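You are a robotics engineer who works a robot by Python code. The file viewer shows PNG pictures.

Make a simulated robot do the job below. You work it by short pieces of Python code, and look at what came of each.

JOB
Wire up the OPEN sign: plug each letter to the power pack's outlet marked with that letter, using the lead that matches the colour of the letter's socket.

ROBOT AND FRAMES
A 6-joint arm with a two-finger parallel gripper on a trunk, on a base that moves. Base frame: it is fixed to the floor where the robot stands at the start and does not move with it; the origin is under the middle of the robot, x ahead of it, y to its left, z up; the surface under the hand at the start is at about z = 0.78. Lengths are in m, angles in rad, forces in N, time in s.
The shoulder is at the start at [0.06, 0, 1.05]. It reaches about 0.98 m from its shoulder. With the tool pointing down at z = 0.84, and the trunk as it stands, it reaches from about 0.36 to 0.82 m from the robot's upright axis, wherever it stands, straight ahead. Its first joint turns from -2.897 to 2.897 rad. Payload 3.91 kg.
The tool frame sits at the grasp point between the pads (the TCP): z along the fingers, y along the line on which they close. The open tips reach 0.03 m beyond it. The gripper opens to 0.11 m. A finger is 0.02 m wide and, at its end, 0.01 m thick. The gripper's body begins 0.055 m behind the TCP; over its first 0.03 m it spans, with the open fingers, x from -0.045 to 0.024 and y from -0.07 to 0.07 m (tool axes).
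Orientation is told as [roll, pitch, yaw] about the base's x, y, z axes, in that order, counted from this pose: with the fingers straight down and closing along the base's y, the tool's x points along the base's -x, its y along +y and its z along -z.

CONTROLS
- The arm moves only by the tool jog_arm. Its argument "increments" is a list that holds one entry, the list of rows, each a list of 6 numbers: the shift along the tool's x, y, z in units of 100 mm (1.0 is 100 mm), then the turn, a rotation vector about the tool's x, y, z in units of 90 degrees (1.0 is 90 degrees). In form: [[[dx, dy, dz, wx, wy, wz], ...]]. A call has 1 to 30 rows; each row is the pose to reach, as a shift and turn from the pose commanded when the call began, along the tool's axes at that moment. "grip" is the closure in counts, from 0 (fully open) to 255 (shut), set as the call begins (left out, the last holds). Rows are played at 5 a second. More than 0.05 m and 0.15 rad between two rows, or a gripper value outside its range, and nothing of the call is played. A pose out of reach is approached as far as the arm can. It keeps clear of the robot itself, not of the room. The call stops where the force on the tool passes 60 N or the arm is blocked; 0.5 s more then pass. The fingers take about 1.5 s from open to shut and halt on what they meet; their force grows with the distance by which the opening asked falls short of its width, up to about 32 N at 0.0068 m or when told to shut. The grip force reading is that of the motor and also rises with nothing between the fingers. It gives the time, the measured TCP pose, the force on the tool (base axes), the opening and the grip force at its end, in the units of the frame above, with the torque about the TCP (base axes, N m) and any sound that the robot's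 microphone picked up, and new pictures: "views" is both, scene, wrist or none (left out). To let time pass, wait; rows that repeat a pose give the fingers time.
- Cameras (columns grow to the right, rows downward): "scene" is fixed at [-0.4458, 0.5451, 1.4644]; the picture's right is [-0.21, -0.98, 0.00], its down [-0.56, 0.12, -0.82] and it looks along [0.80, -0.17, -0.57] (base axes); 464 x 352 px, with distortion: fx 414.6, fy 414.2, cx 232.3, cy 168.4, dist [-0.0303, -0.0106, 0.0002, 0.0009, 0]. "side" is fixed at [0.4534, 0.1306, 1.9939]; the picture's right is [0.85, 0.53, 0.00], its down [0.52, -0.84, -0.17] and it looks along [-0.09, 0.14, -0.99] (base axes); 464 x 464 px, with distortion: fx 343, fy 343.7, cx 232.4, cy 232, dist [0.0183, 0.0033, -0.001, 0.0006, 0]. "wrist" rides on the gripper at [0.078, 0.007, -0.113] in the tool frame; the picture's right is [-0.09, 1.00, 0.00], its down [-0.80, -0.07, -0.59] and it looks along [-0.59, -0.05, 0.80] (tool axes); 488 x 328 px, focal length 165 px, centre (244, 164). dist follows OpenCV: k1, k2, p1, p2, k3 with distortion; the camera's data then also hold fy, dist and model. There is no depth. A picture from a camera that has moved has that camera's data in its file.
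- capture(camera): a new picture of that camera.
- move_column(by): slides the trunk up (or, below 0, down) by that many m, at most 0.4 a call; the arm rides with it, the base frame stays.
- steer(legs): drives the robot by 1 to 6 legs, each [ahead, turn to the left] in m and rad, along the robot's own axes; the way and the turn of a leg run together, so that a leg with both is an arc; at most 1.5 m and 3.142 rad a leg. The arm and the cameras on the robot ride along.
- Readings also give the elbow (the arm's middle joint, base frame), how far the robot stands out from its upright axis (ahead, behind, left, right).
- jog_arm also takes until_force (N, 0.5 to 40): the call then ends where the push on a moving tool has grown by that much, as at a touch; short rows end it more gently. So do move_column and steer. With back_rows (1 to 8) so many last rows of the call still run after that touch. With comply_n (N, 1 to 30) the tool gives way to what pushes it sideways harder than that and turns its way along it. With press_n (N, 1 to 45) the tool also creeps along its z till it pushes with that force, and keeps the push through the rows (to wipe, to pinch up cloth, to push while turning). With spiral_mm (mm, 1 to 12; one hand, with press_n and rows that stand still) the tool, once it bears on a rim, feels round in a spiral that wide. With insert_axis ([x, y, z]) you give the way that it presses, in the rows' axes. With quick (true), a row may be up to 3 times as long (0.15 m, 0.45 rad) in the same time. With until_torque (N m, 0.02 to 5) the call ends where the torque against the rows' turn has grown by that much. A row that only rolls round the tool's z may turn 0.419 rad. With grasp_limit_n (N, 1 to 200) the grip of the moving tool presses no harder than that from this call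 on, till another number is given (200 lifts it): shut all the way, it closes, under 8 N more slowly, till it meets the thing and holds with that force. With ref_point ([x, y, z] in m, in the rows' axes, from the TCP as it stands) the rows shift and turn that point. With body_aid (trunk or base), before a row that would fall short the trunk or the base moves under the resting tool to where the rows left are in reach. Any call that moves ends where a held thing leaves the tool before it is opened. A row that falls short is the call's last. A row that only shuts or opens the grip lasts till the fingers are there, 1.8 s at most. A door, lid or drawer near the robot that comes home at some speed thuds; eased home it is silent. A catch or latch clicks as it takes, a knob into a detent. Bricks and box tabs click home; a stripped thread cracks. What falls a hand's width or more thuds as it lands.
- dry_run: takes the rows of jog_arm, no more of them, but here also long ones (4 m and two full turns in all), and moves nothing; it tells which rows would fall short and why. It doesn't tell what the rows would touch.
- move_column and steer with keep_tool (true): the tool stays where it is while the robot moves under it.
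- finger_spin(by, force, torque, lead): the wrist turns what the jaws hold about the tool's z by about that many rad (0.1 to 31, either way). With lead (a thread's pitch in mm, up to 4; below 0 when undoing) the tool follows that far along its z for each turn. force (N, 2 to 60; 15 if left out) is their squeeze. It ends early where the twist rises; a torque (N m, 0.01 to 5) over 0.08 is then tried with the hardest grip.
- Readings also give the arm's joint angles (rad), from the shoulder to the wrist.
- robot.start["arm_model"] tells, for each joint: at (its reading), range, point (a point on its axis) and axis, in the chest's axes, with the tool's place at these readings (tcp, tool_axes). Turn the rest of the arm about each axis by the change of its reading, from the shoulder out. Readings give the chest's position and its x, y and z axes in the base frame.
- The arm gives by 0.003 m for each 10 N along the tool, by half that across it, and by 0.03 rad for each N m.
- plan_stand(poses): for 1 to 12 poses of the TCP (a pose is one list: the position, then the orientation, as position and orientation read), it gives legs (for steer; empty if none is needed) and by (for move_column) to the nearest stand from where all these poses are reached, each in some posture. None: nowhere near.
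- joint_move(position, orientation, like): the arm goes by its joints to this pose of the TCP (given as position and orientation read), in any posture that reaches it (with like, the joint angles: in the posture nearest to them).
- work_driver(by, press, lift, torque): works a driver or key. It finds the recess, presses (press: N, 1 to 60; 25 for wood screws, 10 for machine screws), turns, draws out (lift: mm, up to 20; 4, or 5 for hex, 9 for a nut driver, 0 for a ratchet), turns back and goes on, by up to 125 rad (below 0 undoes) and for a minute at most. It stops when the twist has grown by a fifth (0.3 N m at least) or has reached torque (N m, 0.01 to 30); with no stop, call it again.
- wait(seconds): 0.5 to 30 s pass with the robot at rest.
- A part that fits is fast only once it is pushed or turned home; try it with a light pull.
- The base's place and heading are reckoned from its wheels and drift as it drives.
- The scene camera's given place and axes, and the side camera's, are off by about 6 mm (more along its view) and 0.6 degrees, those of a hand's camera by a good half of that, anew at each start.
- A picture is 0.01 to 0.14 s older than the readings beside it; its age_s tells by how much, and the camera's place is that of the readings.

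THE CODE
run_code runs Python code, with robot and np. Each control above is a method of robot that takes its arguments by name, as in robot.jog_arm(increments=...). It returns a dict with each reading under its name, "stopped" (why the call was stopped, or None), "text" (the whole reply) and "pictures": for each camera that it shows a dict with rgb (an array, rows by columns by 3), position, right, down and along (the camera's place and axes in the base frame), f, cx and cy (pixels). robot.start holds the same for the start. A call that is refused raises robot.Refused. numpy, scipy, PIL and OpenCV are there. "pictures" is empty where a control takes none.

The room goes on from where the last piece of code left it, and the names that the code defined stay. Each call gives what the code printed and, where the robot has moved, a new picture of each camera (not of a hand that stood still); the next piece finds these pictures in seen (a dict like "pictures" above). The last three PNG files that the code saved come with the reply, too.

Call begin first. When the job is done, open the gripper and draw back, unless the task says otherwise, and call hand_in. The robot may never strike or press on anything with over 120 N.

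Request:
begin()

```text
The code runs in /workdir/runs/start0.
clock: 0.0
position: [0.3659, 0.2274, 1.1306]
orientation: [0.001, 0.0, -0.001]
ft_force: [-0.8, -0.8, 0.1]
ft_torque: [0.02, 0.03, 0.02]
width: 0.11
finger_force: 0.1
joint angles: [-0.644, -0.03, 0.0, 2.014, 0.0, 1.157, 0.644]
elbow: [0.0803, 0.0156, 1.4474]
trunk travel left (down, up): [-0.475, 0.135]
robot x, y, heading: [0.0033, -0.0026, -0.002]
stands out: [0.419, 0.26, 0.298, 0.263]
chest position: [-0.0001, 0.0, 1.0513]
chest axes: [[1.0, 0.0, 0.0], [0.0, 1.0, 0.0], [0.0, 0.0, 1.0]]
at 0 s; pictures: scene, wrist, side
```

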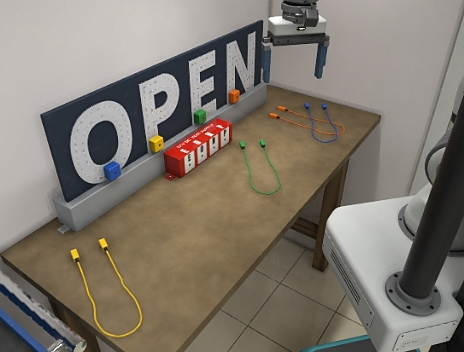

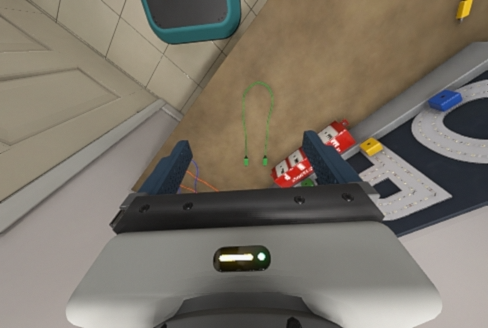

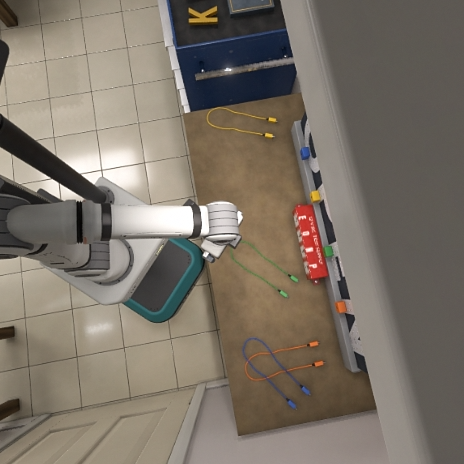

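```python
import cv2, time
from PIL import Image
print(robot.start.keys())
for k,v in robot.start.items():
    if k not in ('pictures','text'): print(k, v)
for n,p in robot.start['pictures'].items():
    print(n, {k:v for k,v in p.items() if k!='rgb'})
def save(p,name,box=None,s=3):
    im = p['rgb'] if isinstance(p,dict) else p
    if box: im=im[box[1]:box[3],box[0]:box[2]]
    im=cv2.resize(np.ascontiguousarray(im),None,fx=s,fy=s,interpolation=cv2.INTER_CUBIC)
    Image.fromarray(im).save(name)
P0=robot.start['pictures']
save(P0['scene'],'a.png',s=3)
save(P0['side'],'b.png',(170,80,400,450),s=4)
save(P0['scene'],'c.png',(90,80,300,200),s=7)
```

```text
dict_keys(['stopped', 'text', 'clock', 'position', 'orientation', 'ft_force', 'ft_torque', 'width', 'finger_force', 'joint angles', 'elbow', 'trunk travel left (down, up)', 'robot x, y, heading', 'stands out', 'chest position', 'chest axes', 'pictures', 'arm_model'])
stopped None
clock 0.0
position [0.3659, 0.2274, 1.1306]
orientation [0.001, 0.0, -0.001]
ft_force [-0.8, -0.8, 0.1]
ft_torque [0.02, 0.03, 0.02]
width 0.11
finger_force 0.1
joint angles [-0.644, -0.03, 0.0, 2.014, 0.0, 1.157, 0.644]
elbow [0.0803, 0.0156, 1.4474]
trunk travel left (down, up) [-0.475, 0.135]
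robot x, y, heading [0.0033, -0.0026, -0.002]
stands out [0.419, 0.26, 0.298, 0.263]
chest position [-0.0001, 0.0, 1.0513]
chest axes [[1.0, 0.0, 0.0], [0.0, 1.0, 0.0], [0.0, 0.0, 1.0]]
arm_model {'at': [-0.64368, -0.0295, 0.0, 2.01463, 0.0, 1.15628, 0.6435], 'range': [[-2.86234, 2.86234], [-1.46608, 2.05949], [0.0, 0.0], [0.03491, 2.56563], [-2.86234, 2.86234], [-2.00713, 2.00713], [-3.00197, 3.00197]], 'point': [[0.06, 0.0, -0.1598], [0.06, 0.0, 0.0002], [0.0571, -0.0022, 0.1201], [0.0807, 0.0155, 0.4011], [0.1796, 0.0897, 0.388], [0.3638, 0.2279, 0.2867], [0.3638, 0.2279, 0.2167]], 'axis': [[0.0, 0.0, -1.0], [-0.6001, 0.7999, 0.0], [0.0, 0.0, 0.0], [-0.6001, 0.7999, 0.0], [0.7322, 0.5493, -0.4026], [-0.6001, 0.7999, 0.0], [0.0001, 0.0, -1.0]], 'slides': [False, False, False, False, False, False, False], 'tcp': [0.3639, 0.2279, 0.0817], 'tool_axes': [[-1.0, -0.0001, -0.0001], [-0.0001, 1.0, 0.0], [0.0001, 0.0, -1.0]]}
scene {'position': array([-0.4458,  0.5451,  1.4644]), 'right': array([-0.2085, -0.978 ,  0.    ]), 'down': array([-0.5561,  0.1185, -0.8226]), 'along': array([ 0.8045, -0.1715, -0.5686]), 'f': 414.6, 'cx': 232.3, 'cy': 168.4, 'fy': 414.2, 'dist': array([-0.0303, -0.0106,  0.0002,  0.0009,  0.    ]), 'model': 'radial', 'age_s': 0.051}
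wrist {'position': array([0.2847, 0.2351, 1.2447]), 'right': array([ 8.840e-02,  9.961e-01, -8.000e-04]), 'down': array([ 0.8   , -0.0706,  0.5958]), 'along': array([ 0.5934, -0.0534, -0.8031]), 'f': 164.6, 'cx': 244.0, 'cy': 164.0, 'age_s': 0.047}
side {'position': array([0.4534, 0.1306, 1.9939]), 'right': array([0.8488, 0.5287, 0.    ]), 'down': array([ 0.5214, -0.8371, -0.1654]), 'along': array([-0.0875,  0.1404, -0.9862]), 'f': 343.0, 'cx': 232.4, 'cy': 232.0, 'fy': 343.7, 'dist': array([ 0.0183,  0.0033, -0.001 ,  0.0006,  0.    ]), 'model': 'radial', 'age_s': 0.025}
at 0 s; pictures: a.png, b.png, c.png
```

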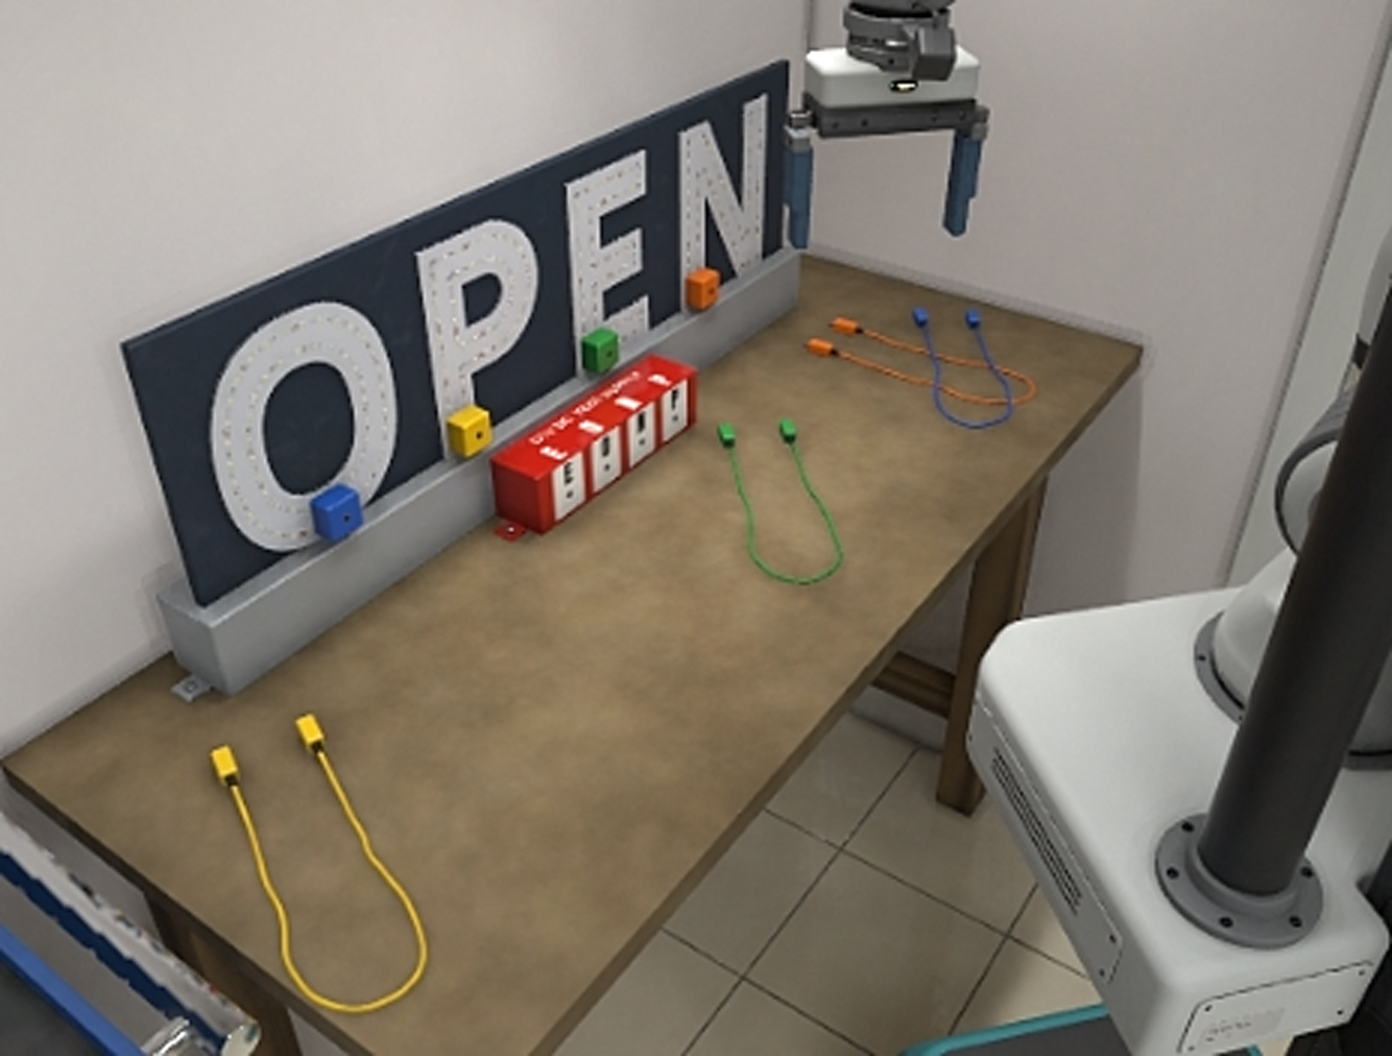

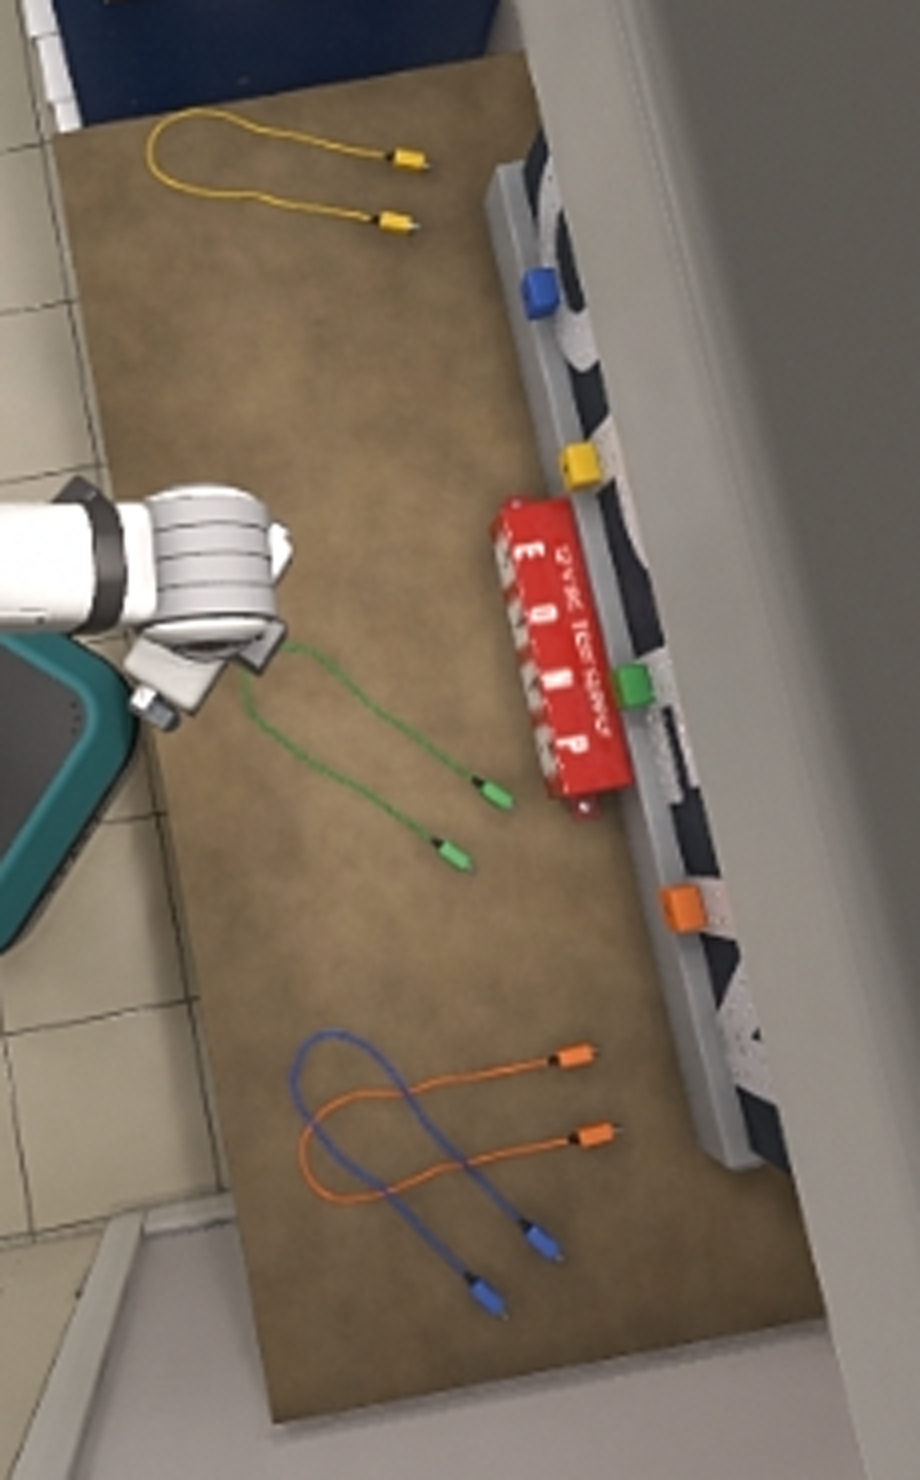

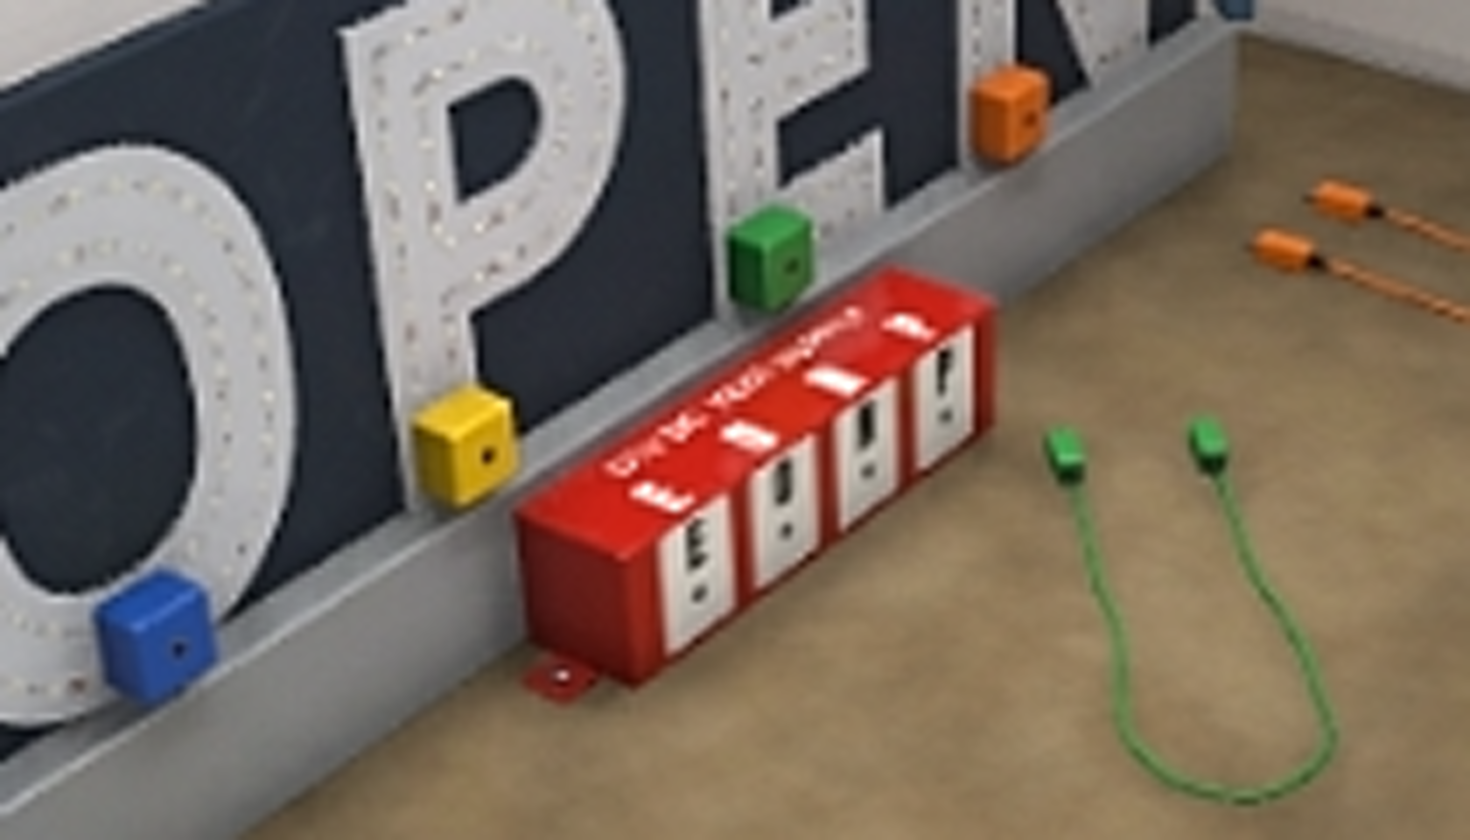

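```python
from scipy.spatial.transform import Rotation as Rot
np.set_printoptions(precision=4,suppress=True,linewidth=150)
def Kd(p):
    K=np.array([[p['f'],0,p['cx']],[0,p.get('fy',p['f']),p['cy']],[0,0,1.]])
    d=np.array(p.get('dist',np.zeros(5)),float)
    return K,d
def ray(p,u,v):
    K,d=Kd(p)
    x,y=cv2.undistortPoints(np.array([[[u,v]]],float),K,d)[0,0]
    r=x*np.array(p['right'])+y*np.array(p['down'])+np.array(p['along'])
    return np.array(p['position']),r/np.linalg.norm(r)
def onz(p,u,v,z):
    o,r=ray(p,u,v); return o+r*(z-o[2])/r[2]
def proj(p,X):
    K,d=Kd(p); X=np.atleast_2d(X)-np.array(p['position'])
    c=np.stack([X@p['right'],X@p['down'],X@p['along']],1)
    return cv2.projectPoints(c,np.zeros(3),np.zeros(3),K,d)[0][:,0]
def tri(obs):
    A=np.zeros((3,3));b=np.zeros(3);rs=[]
    for p,u,v in obs:
        o,r=ray(p,u,v);M=np.eye(3)-np.outer(r,r);A+=M;b+=M@o;rs.append((o,M))
    X=np.linalg.solve(A,b)
    return X,[round(float(np.linalg.norm(M@(X-o))),4) for o,M in rs]
sc,sd=P0['scene'],P0['side']
def A(u,v): return (sc,(u+.5)/3-.5,(v+.5)/3-.5)
def B(u,v): return (sd,170+(u+.5)/4-.5,80+(v+.5)/4-.5)
pts={'y1':(A(222,763),B(409,159)),'y2':(A(309,731),B(396,221)),'g1':(A(726,434),B(497,795)),'g2':(A(787,429),B(455,856)),
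'o1':(A(819,346),B(575,1056)),'o2':(A(845,325),B(596,1134)),'b1':(A(919,316),B(543,1243)),'b2':(A(972,318),B(487,1297)),
'sO':(A(337,510),B(540,292)),'sP':(A(469,430),B(581,467)),'sE':(A(600,350),B(633,686)),'sN':(A(702,289),B(684,909)),
'corner':(A(1143,347),B(274,1422)),'packFL':(A(538,478),B(497,530)),'packFR':(A(696,368),B(560,797)),'baseL':(A(210,626),B(487,203))}
for k,o in pts.items(): print(k,*tri(o))
for uv in [(54,134),(274,1422),(520,55),(820,1320)]:
    print(onz(*B(*uv),0.78))
```

```text
y1 [0.2474 0.7475 0.7944] [0.0058, 0.0058]
y2 [0.2688 0.6872 0.7945] [0.0048, 0.0048]
g1 [0.6157 0.2822 0.7975] [0.007, 0.007]
g2 [0.6113 0.2184 0.7983] [0.0072, 0.0072]
o1 [0.7799 0.1317 0.7996] [0.0091, 0.0091]
o2 [0.8246 0.0866 0.8003] [0.0086, 0.0086]
b1 [ 0.8297 -0.0092  0.8004] [0.0093, 0.0093]
b2 [ 0.8113 -0.0692  0.8009] [0.0088, 0.0088]
sO [0.42   0.6542 0.8889] [0.0055, 0.0055]
sP [0.5259 0.5411 0.8875] [0.0062, 0.0062]
sE [0.6522 0.4042 0.8886] [0.0064, 0.0064]
sN [0.7732 0.273  0.8873] [0.0077, 0.0077]
corner [ 0.7149 -0.243   0.7932] [0.0073, 0.0073]
packFL [0.4972 0.4781 0.844 ] [0.0137, 0.0137]
packFR [0.6532 0.3034 0.8561] [0.0094, 0.0094]
baseL [0.3372 0.7397 0.844 ] [0.0208, 0.0208]
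[-0.0546  0.592   0.78  ]
[ 0.7145 -0.2539  0.78  ]
[0.2802 0.8951 0.78  ]
[1.0529 0.0492 0.78  ]
at 0 s; pictures: none, as the robot has not moved
```

```python
R0=np.diag([-1.,1,-1])
PSI=0.742
def Rz(a): return Rot.from_euler('z',a).as_matrix()
TW=Rz(PSI)   # table frame -> base frame (fixed convention)
def W(p): return TW@np.array(p,float)
def T(p): return TW.T@np.array(p,float)
def Rof(o): return Rot.from_euler('xyz',o).as_matrix()@R0
def ori(tilt=30,dyaw=0,roll=0): return Rof([np.radians(roll),-np.radians(tilt),PSI+np.radians(dyaw)])
last=robot.start
def pose(): return np.array(last['position']),Rof(last['orientation'])
def show(r,extra=''):
    o=np.degrees(r['orientation'])
    print(extra,'T',T(r['position']),'roll %.1f tilt %.1f dyaw %.1f'%(o[0],-o[1],o[2]-np.degrees(PSI)),'F',T(r['ft_force']).round(1),'w',r['width'],'ff',r['finger_force'],'q',r['joint angles'],'stop',r['stopped'], {k:v for k,v in r.items() if 'sound' in k})
def mkrows(way,step=0.03,astep=0.1):
    p0,Rc=pose(); rows=[]; pa,Ra=p0,Rc
    for pb,Rb in way:
        rv=Rot.from_matrix(Ra.T@Rb).as_rotvec()
        n=int(max(1,np.ceil(np.linalg.norm(pb-pa)/step),np.ceil(np.linalg.norm(rv)/astep)))
        for i in range(1,n+1):
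            s=i/n; p=pa+(pb-pa)*s; R=Ra@Rot.from_rotvec(rv*s).as_matrix()
            rows.append(list(Rc.T@(p-p0)*10)+list(Rot.from_matrix(Rc.T@R).as_rotvec()/(np.pi/2)))
        pa,Ra=pb,Rb
    return [[float(x) for x in r] for r in rows]
def jog(rows,quiet=False,**k):
    global last
    last=robot.jog_arm(increments=[rows],**k)
    if not quiet: show(last)
    return last
def go(pT,R=None,step=0.03,astep=0.1,hold=0,**k):
    if R is None: R=pose()[1]
    while True:
        rows=mkrows([(W(pT),R)],step,astep)
        rows+= [rows[-1]]*hold
        if len(rows)<=30: return jog(rows,**k)
        k2={a:b for a,b in k.items() if a not in('views','quiet')}
        r=jog(rows[:25],quiet=True,**k2)
        if r['stopped']: show(r); return r
def rel(dT,step=0.03,hold=0,**k):
    Rc=pose()[1]; d=Rc.T@W(dT)*10; n=int(max(1,np.ceil(np.linalg.norm(dT)/step)))
    rows=[[float(x) for x in d*i/n]+[0.,0.,0.] for i in range(1,n+1)]
    return jog(rows+[rows[-1]]*hold,**k)
def dry(pT,R): return robot.dry_run(increments=[mkrows([(W(pT),R)],0.06,0.2)])['text']
for k,o in pts.items(): print(k,T(tri(o)[0]))
save(sd,'a.png',(0,130,260,340),s=5)
print(dry([0.55,-0.1,0.98],ori(20)))
```

```text
y1 [0.6875 0.3838 0.7944]
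y2 [0.6625 0.3249 0.7945]
g1 [ 0.6446 -0.208   0.7975]
g2 [ 0.5982 -0.2521  0.7983]
o1 [ 0.6639 -0.43    0.7996]
o2 [ 0.6664 -0.4934  0.8003]
b1 [ 0.6054 -0.5674  0.8004]
b2 [ 0.5512 -0.5992  0.8009]
sO [0.7517 0.1984 0.8889]
sP [0.7533 0.0434 0.8875]
sE [ 0.7539 -0.1428  0.8886]
sN [ 0.7544 -0.3212  0.8873]
corner [ 0.3627 -0.6623  0.7932]
packFL [0.6896 0.0164 0.844 ]
packFR [ 0.6865 -0.2178  0.8561]
baseL [0.7484 0.3174 0.844 ]
every row is in reach
at 0 s; pictures: scene, wrist, side, a.png
```

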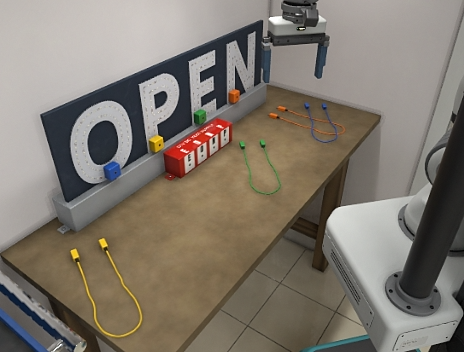

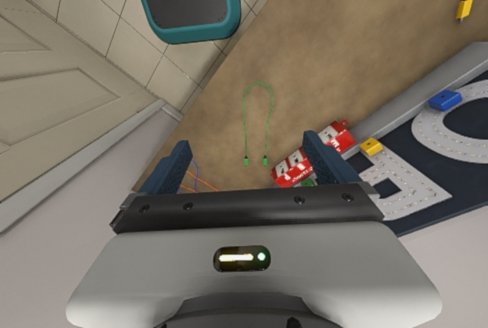

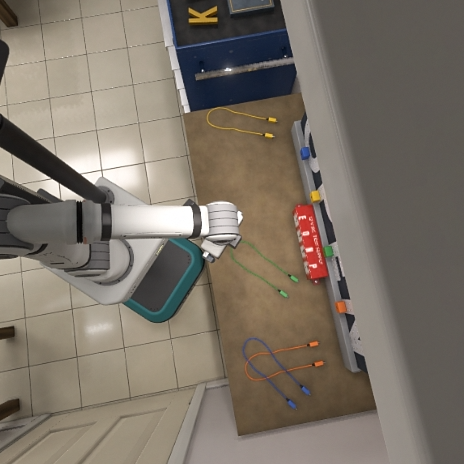

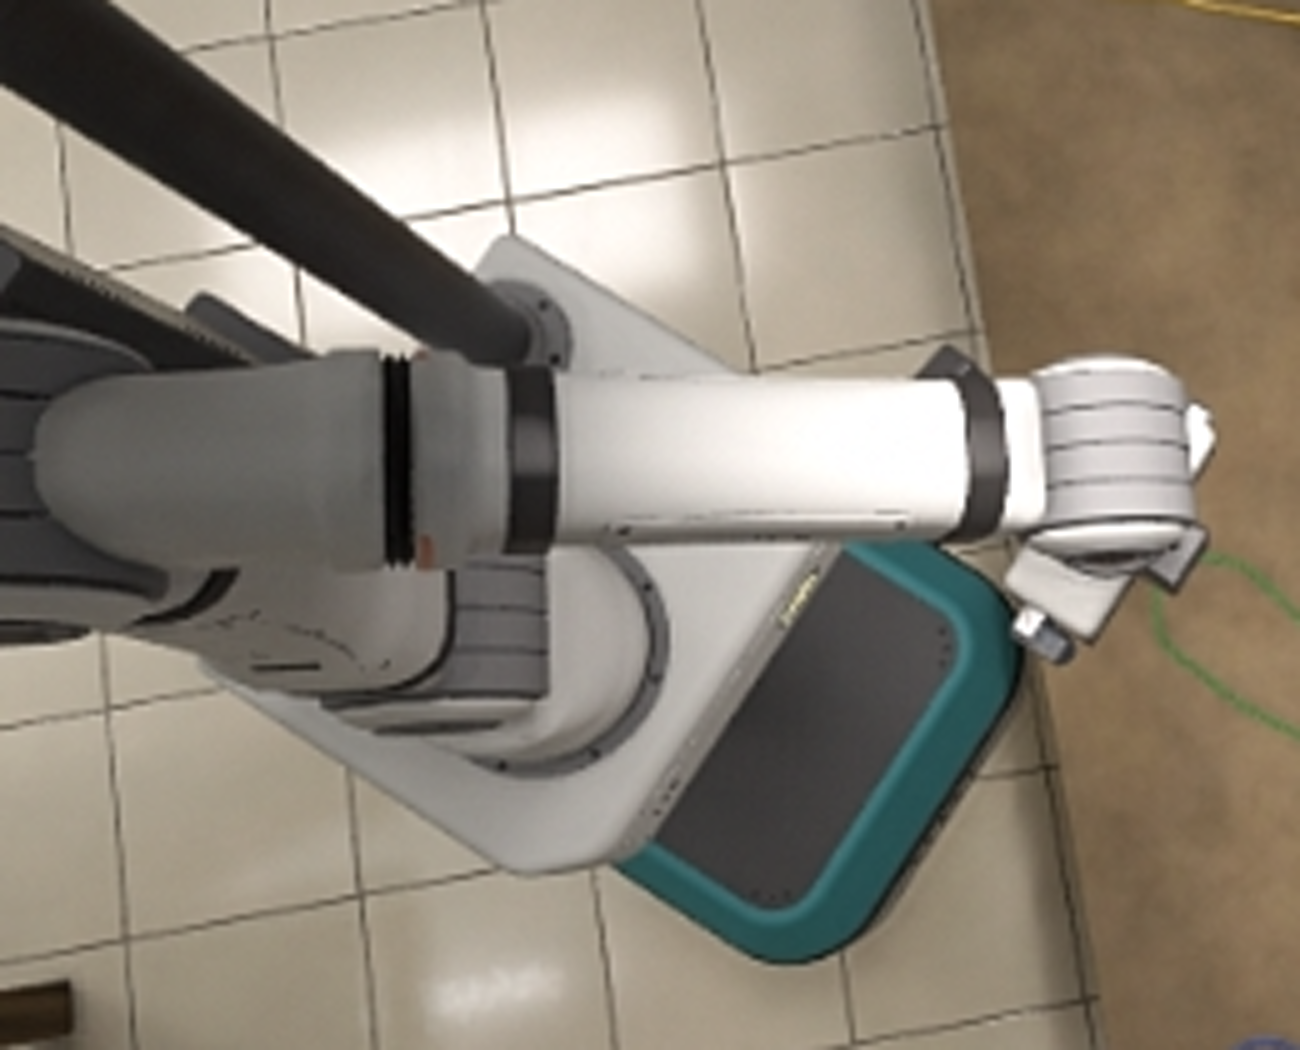

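```python
print(T(onz(sc,333,212,0.88)))
go([0.52,-0.05,1.05],ori(0))
last=robot.move_column(by=-0.2,keep_tool=True); show(last); print(last['text'])
go([0.56,-0.10,0.98],ori(20),views='wrist')
V=[]
def keep(tag=''):
    p=robot.capture(camera='wrist')['pictures']['wrist']
    P,R=pose(); V.append(dict(p,tcp=P,R=R,tag=tag)); return V[-1]
def savew(p,name,box=None,s=3):
    im=p['rgb'] 
    if box: im=im[box[1]:box[3],box[0]:box[2]]
    im=cv2.resize(np.ascontiguousarray(im),None,fx=s,fy=s,interpolation=cv2.INTER_CUBIC)
    Image.fromarray(im).save(name)
savew(keep(),'a.png')
```

```text
[0.2575 0.0232 0.88  ]
 T [ 0.5187 -0.05    1.0506] roll -0.1 tilt -0.3 dyaw -0.1 F [-0.4  0.3  0.7] w 0.11 ff 0.0 q [-0.724, 0.274, 0.0, 1.868, -0.002, 1.005, -0.017] stop None {}
 T [ 0.5191 -0.0484  1.052 ] roll -0.1 tilt -0.2 dyaw -0.1 F [-0.4 -0.3 -0.2] w 0.11 ff 0.0 q [-0.724, 0.168, 0.0, 1.454, 0.0, 1.524, -0.016] stop None {}
clock: 5.6
position: [0.4153, 0.3151, 1.052]
orientation: [-0.001, 0.004, 0.741]
ft_force: [-0.1, -0.5, -0.2]
ft_torque: [0.0, 0.0, -0.01]
width: 0.11
finger_force: 0.0
joint angles: [-0.724, 0.168, 0.0, 1.454, 0.0, 1.524, -0.016]
elbow: [0.1369, 0.0667, 1.2386]
trunk travel left (down, up): [-0.275, 0.335]
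robot x, y, heading: [0.0033, -0.0026, -0.002]
stands out: [0.471, 0.26, 0.374, 0.263]
chest position: [0.0001, -0.0005, 0.8505]
chest axes: [[1.0, 0.0, -0.0001], [0.0, 1.0, -0.0001], [0.0001, 0.0001, 1.0]]
 T [ 0.5601 -0.1002  0.98  ] roll -0.1 tilt 20.3 dyaw 0.0 F [ 0.7 -0.3  0.1] w 0.11 ff 0.0 q [-0.609, 0.113, 0.0, 1.754, 0.056, 0.923, -0.159] stop None {}
at 7 s; pictures: scene, wrist, side, a.png
```

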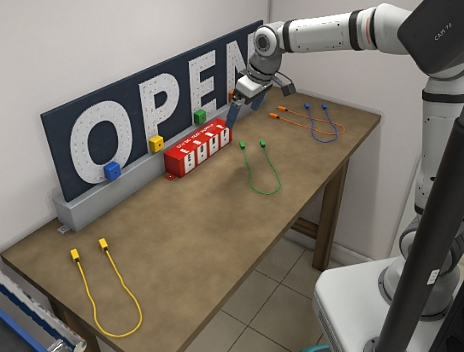

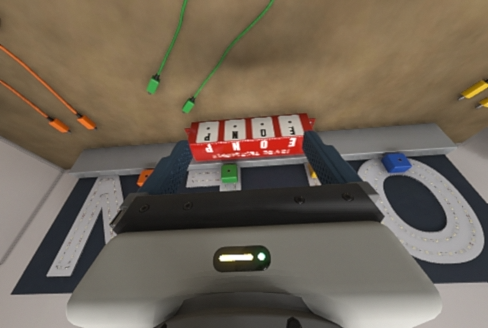

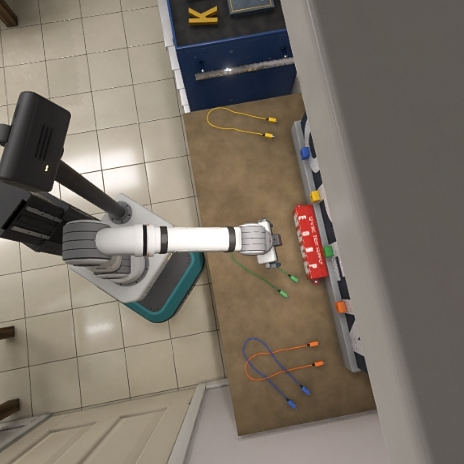

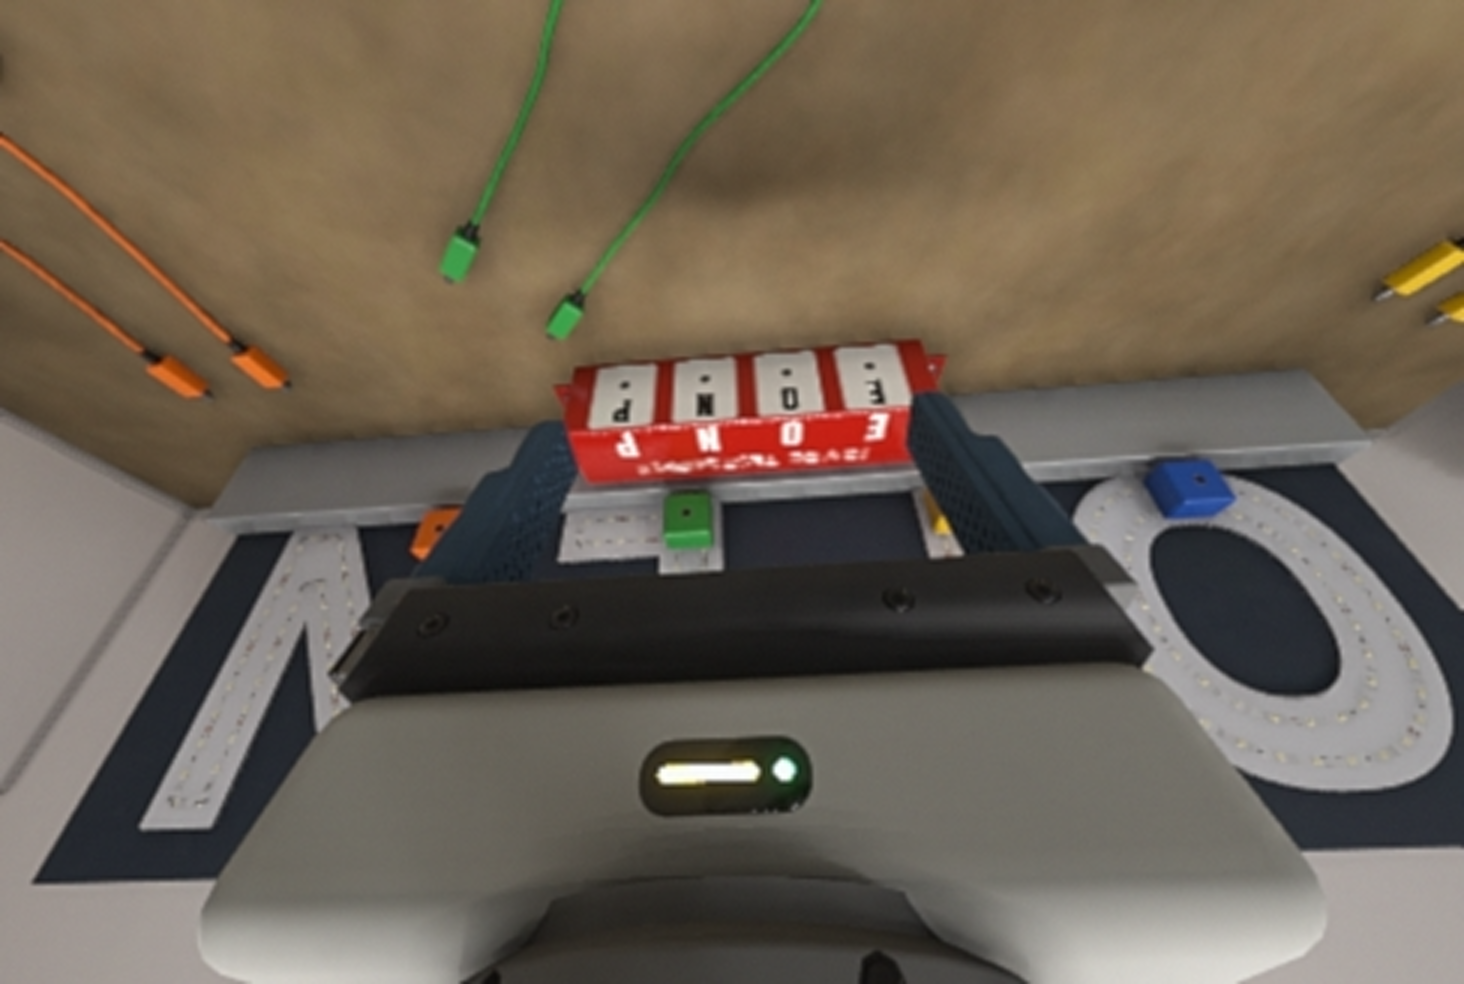

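```python
views=[([0.63,-0.10,0.87],ori(30)),([0.63,-0.17,0.88],ori(25,15)),([0.63,-0.03,0.88],ori(25,-20)),([0.62,-0.10,0.94],ori(10,0)),([0.60,-0.10,0.90],ori(45,0,0)),
([0.64,-0.16,0.93],ori(20,45)),([0.64,-0.03,0.93],ori(20,-45)),
([0.68,-0.14,0.95],ori(30)),([0.68,-0.03,0.95],ori(30)),([0.68,0.045,0.93],ori(30)),([0.68,0.12,0.95],ori(30)),([0.68,0.2,0.93],ori(30)),([0.67,0.28,0.95],ori(25,-20))]
for p,R in views:
    r=go(p,R,hold=2)
    if r['stopped']: break
    keep()
def sheet(vs,name,box=(64,20,424,200),s=2,cols=2):
    ims=[cv2.resize(np.ascontiguousarray(v['rgb'][box[1]:box[3],box[0]:box[2]]),None,fx=s,fy=s,interpolation=cv2.INTER_CUBIC) for v in vs]
    while len(ims)%cols: ims.append(ims[0]*0)
    Image.fromarray(np.vstack([np.hstack(ims[i:i+cols]) for i in range(0,len(ims),cols)])).save(name)
sheet(V[1:8],'a.png'); sheet(V[8:],'b.png')
```

```text
T [ 0.6292 -0.0967  0.8684] roll 0.1 tilt 29.9 dyaw -0.1 F [ 0.4 -0.2 -0.3] w 0.11 ff 0.0 q [-0.625, 0.305, 0.0, 1.854, 0.131, 0.468, -0.216] stop None {}
 T [ 0.6302 -0.1747  0.8819] roll 0.2 tilt 25.1 dyaw 15.4 F [0.  0.5 0.3] w 0.11 ff 0.1 q [-0.436, 0.375, 0.0, 1.688, 0.356, 0.737, -0.798] stop None {}
 T [ 0.6315 -0.0257  0.8791] roll -0.3 tilt 25.2 dyaw -20.1 F [ 0.1 -0.6 -0.3] w 0.11 ff 0.1 q [-0.831, 0.335, 0.0, 1.756, -0.304, 0.674, 0.642] stop None {}
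 T [ 0.6208 -0.1004  0.9377] roll 0.2 tilt 10.0 dyaw 0.2 F [ 0.3  0.4 -0.8] w 0.11 ff 0.0 q [-0.627, 0.368, 0.0, 1.496, 0.026, 1.108, -0.127] stop None {}
 T [ 0.5967 -0.1028  0.9029] roll -0.3 tilt 45.0 dyaw 0.1 F [0.6 0.2 0. ] w 0.11 ff 0.0 q [-0.593, 0.143, 0.0, 2.077, 0.613, 0.173, -0.712] stop None {}
 T [ 0.6416 -0.1579  0.929 ] roll 0.4 tilt 19.9 dyaw 45.0 F [ 0.8  0.2 -1.1] w 0.11 ff 0.0 q [-0.447, 0.454, 0.0, 1.414, 0.34, 1.134, -1.204] stop None {}
 T [ 0.6383 -0.0322  0.9302] roll 0.1 tilt 20.2 dyaw -45.1 F [-0.7 -0.3  1.1] w 0.11 ff 0.1 q [-0.848, 0.386, 0.0, 1.517, -0.316, 1.035, 1.03] stop None {}
 T [ 0.6825 -0.1399  0.9488] roll -0.2 tilt 29.9 dyaw 0.0 F [ 0.6  0.3 -0.2] w 0.11 ff 0.1 q [-0.559, 0.375, 0.0, 1.522, 0.133, 0.733, -0.258] stop None {}
 T [ 0.6807 -0.0288  0.9493] roll -0.2 tilt 30.0 dyaw 0.0 F [-0.5 -0.4 -1.2] w 0.11 ff 0.0 q [-0.766, 0.349, 0.0, 1.557, -0.026, 0.71, 0.04] stop None {}
 T [0.6778 0.045  0.9317] roll 0.6 tilt 30.1 dyaw -0.5 F [-0.7  0.6  0.2] w 0.11 ff 0.1 q [-0.897, 0.368, 0.0, 1.578, -0.113, 0.677, 0.23] stop None {}
 T [0.68   0.1175 0.951 ] roll -0.1 tilt 30.0 dyaw 0.5 F [-0.1  0.2 -1. ] w 0.11 ff 0.1 q [-1.031, 0.407, 0.0, 1.47, -0.206, 0.771, 0.396] stop None {}
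 T [0.6812 0.2011 0.9275] roll -0.2 tilt 30.1 dyaw 0.0 F [-0.1 -0.4  0.1] w 0.11 ff 0.1 q [-1.168, 0.497, 0.0, 1.391, -0.3, 0.794, 0.588] stop None {}
 T [0.6714 0.2824 0.9521] roll -0.3 tilt 25.0 dyaw -20.0 F [-0.2  0.6  0.1] w 0.11 ff 0.2 q [-1.314, 0.674, 0.0, 1.004, -0.37, 1.216, 1.009] stop None {}
at 30 s; pictures: scene, wrist, side, a.png, b.png
```

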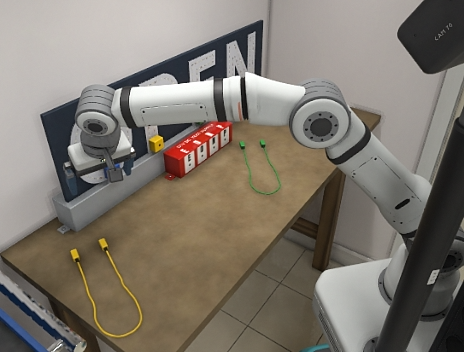

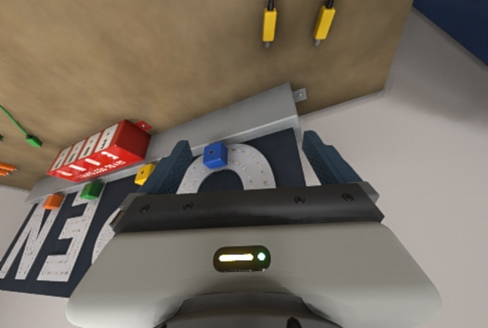

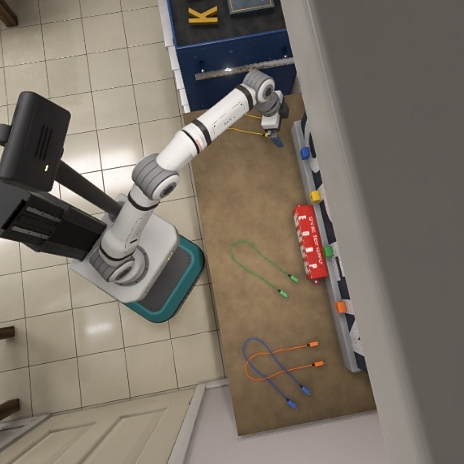

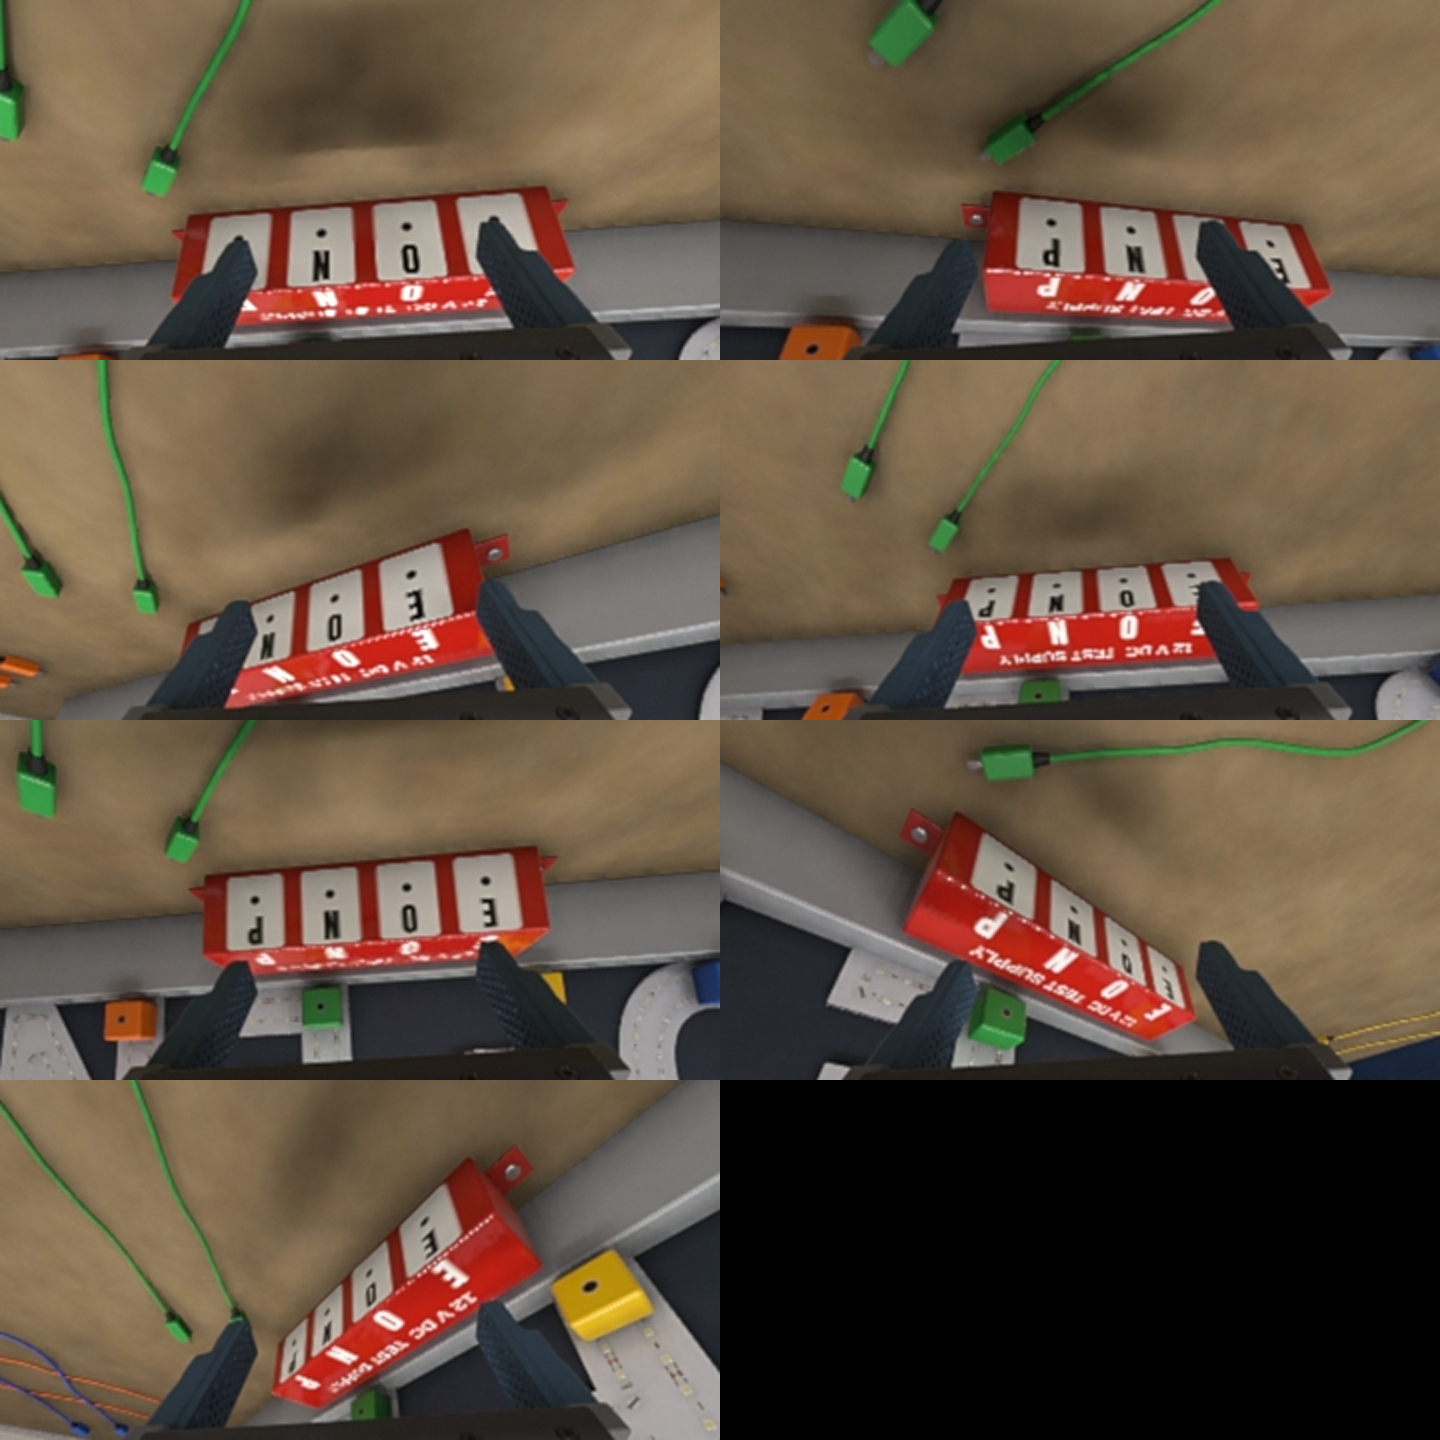

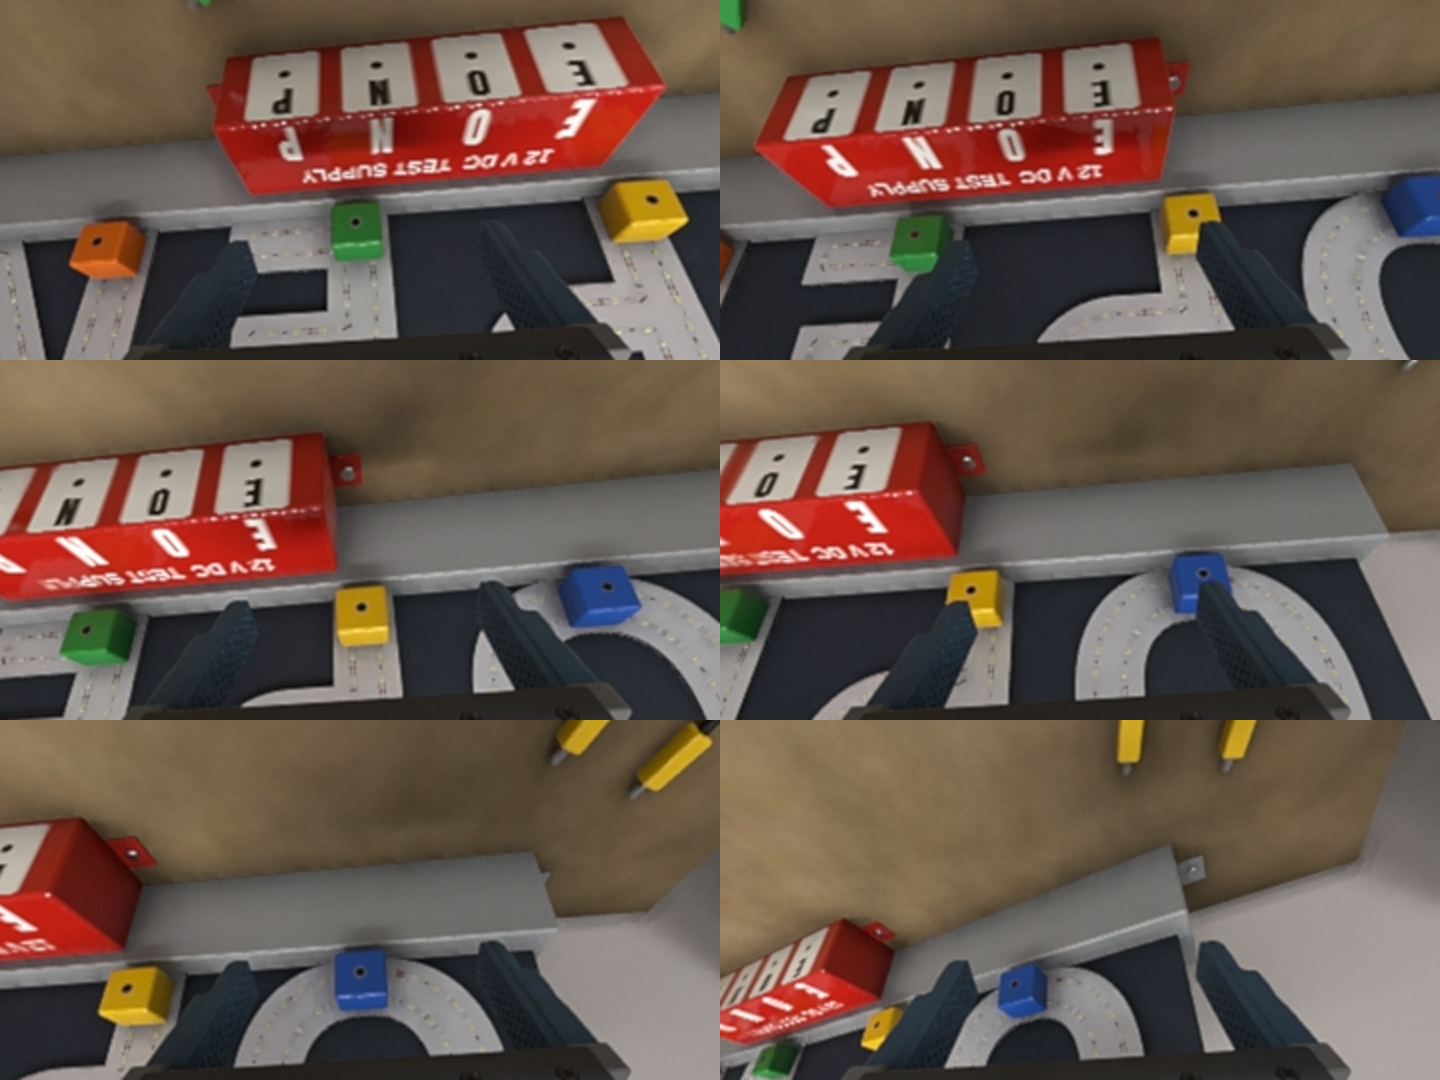

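```python
go([0.62,0.0,0.98],ori(25))
views=[([0.68,-0.24,0.95],ori(30)),([0.68,-0.32,0.93],ori(30)),([0.67,-0.38,0.94],ori(25,15)),([0.62,-0.44,0.92],ori(10,0)),([0.52,-0.42,0.93],ori(0,-30))]
for p,R in views:
    r=go(p,R,hold=2)
    if r['stopped']: break
    keep()
sheet(V[14:18],'a.png'); savew(V[-1],'b.png',(60,0,430,200),4)
```

```text
T [ 0.6214 -0.0007  0.9791] roll 0.2 tilt 25.0 dyaw 0.1 F [ 0.9 -0.3 -0.5] w 0.11 ff 0.0 q [-0.822, 0.223, 0.0, 1.632, -0.038, 0.853, 0.096] stop None {}
 T [ 0.6773 -0.2443  0.9489] roll 0.4 tilt 29.9 dyaw -0.2 F [-0.1  0.4  0.1] w 0.11 ff 0.0 q [-0.375, 0.438, 0.0, 1.424, 0.257, 0.805, -0.497] stop None {}
 T [ 0.6792 -0.3173  0.9311] roll -0.2 tilt 30.2 dyaw 0.0 F [-0.1 -0.1  0. ] w 0.11 ff 0.1 q [-0.262, 0.529, 0.0, 1.332, 0.319, 0.829, -0.642] stop None {}
 T [ 0.6701 -0.3788  0.9388] roll -0.3 tilt 25.0 dyaw 15.4 F [-0.2 -0.1 -0.9] w 0.11 ff 0.0 q [-0.155, 0.674, 0.0, 1.038, 0.353, 1.154, -0.953] stop None {}
 T [ 0.6198 -0.4427  0.9183] roll 0.0 tilt 9.8 dyaw -0.3 F [-0.2  0.8  0.3] w 0.11 ff 0.0 q [-0.103, 0.75, 0.0, 0.913, 0.103, 1.34, -0.649] stop None {}
 T [ 0.5214 -0.4205  0.9308] roll 0.3 tilt 0.1 dyaw -29.6 F [1.  0.5 0.4] w 0.11 ff 0.0 q [-0.068, 0.543, 0.0, 1.23, 0.003, 1.367, -0.157] stop None {}
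at 40 s; pictures: scene, wrist, side, a.png, b.png
```

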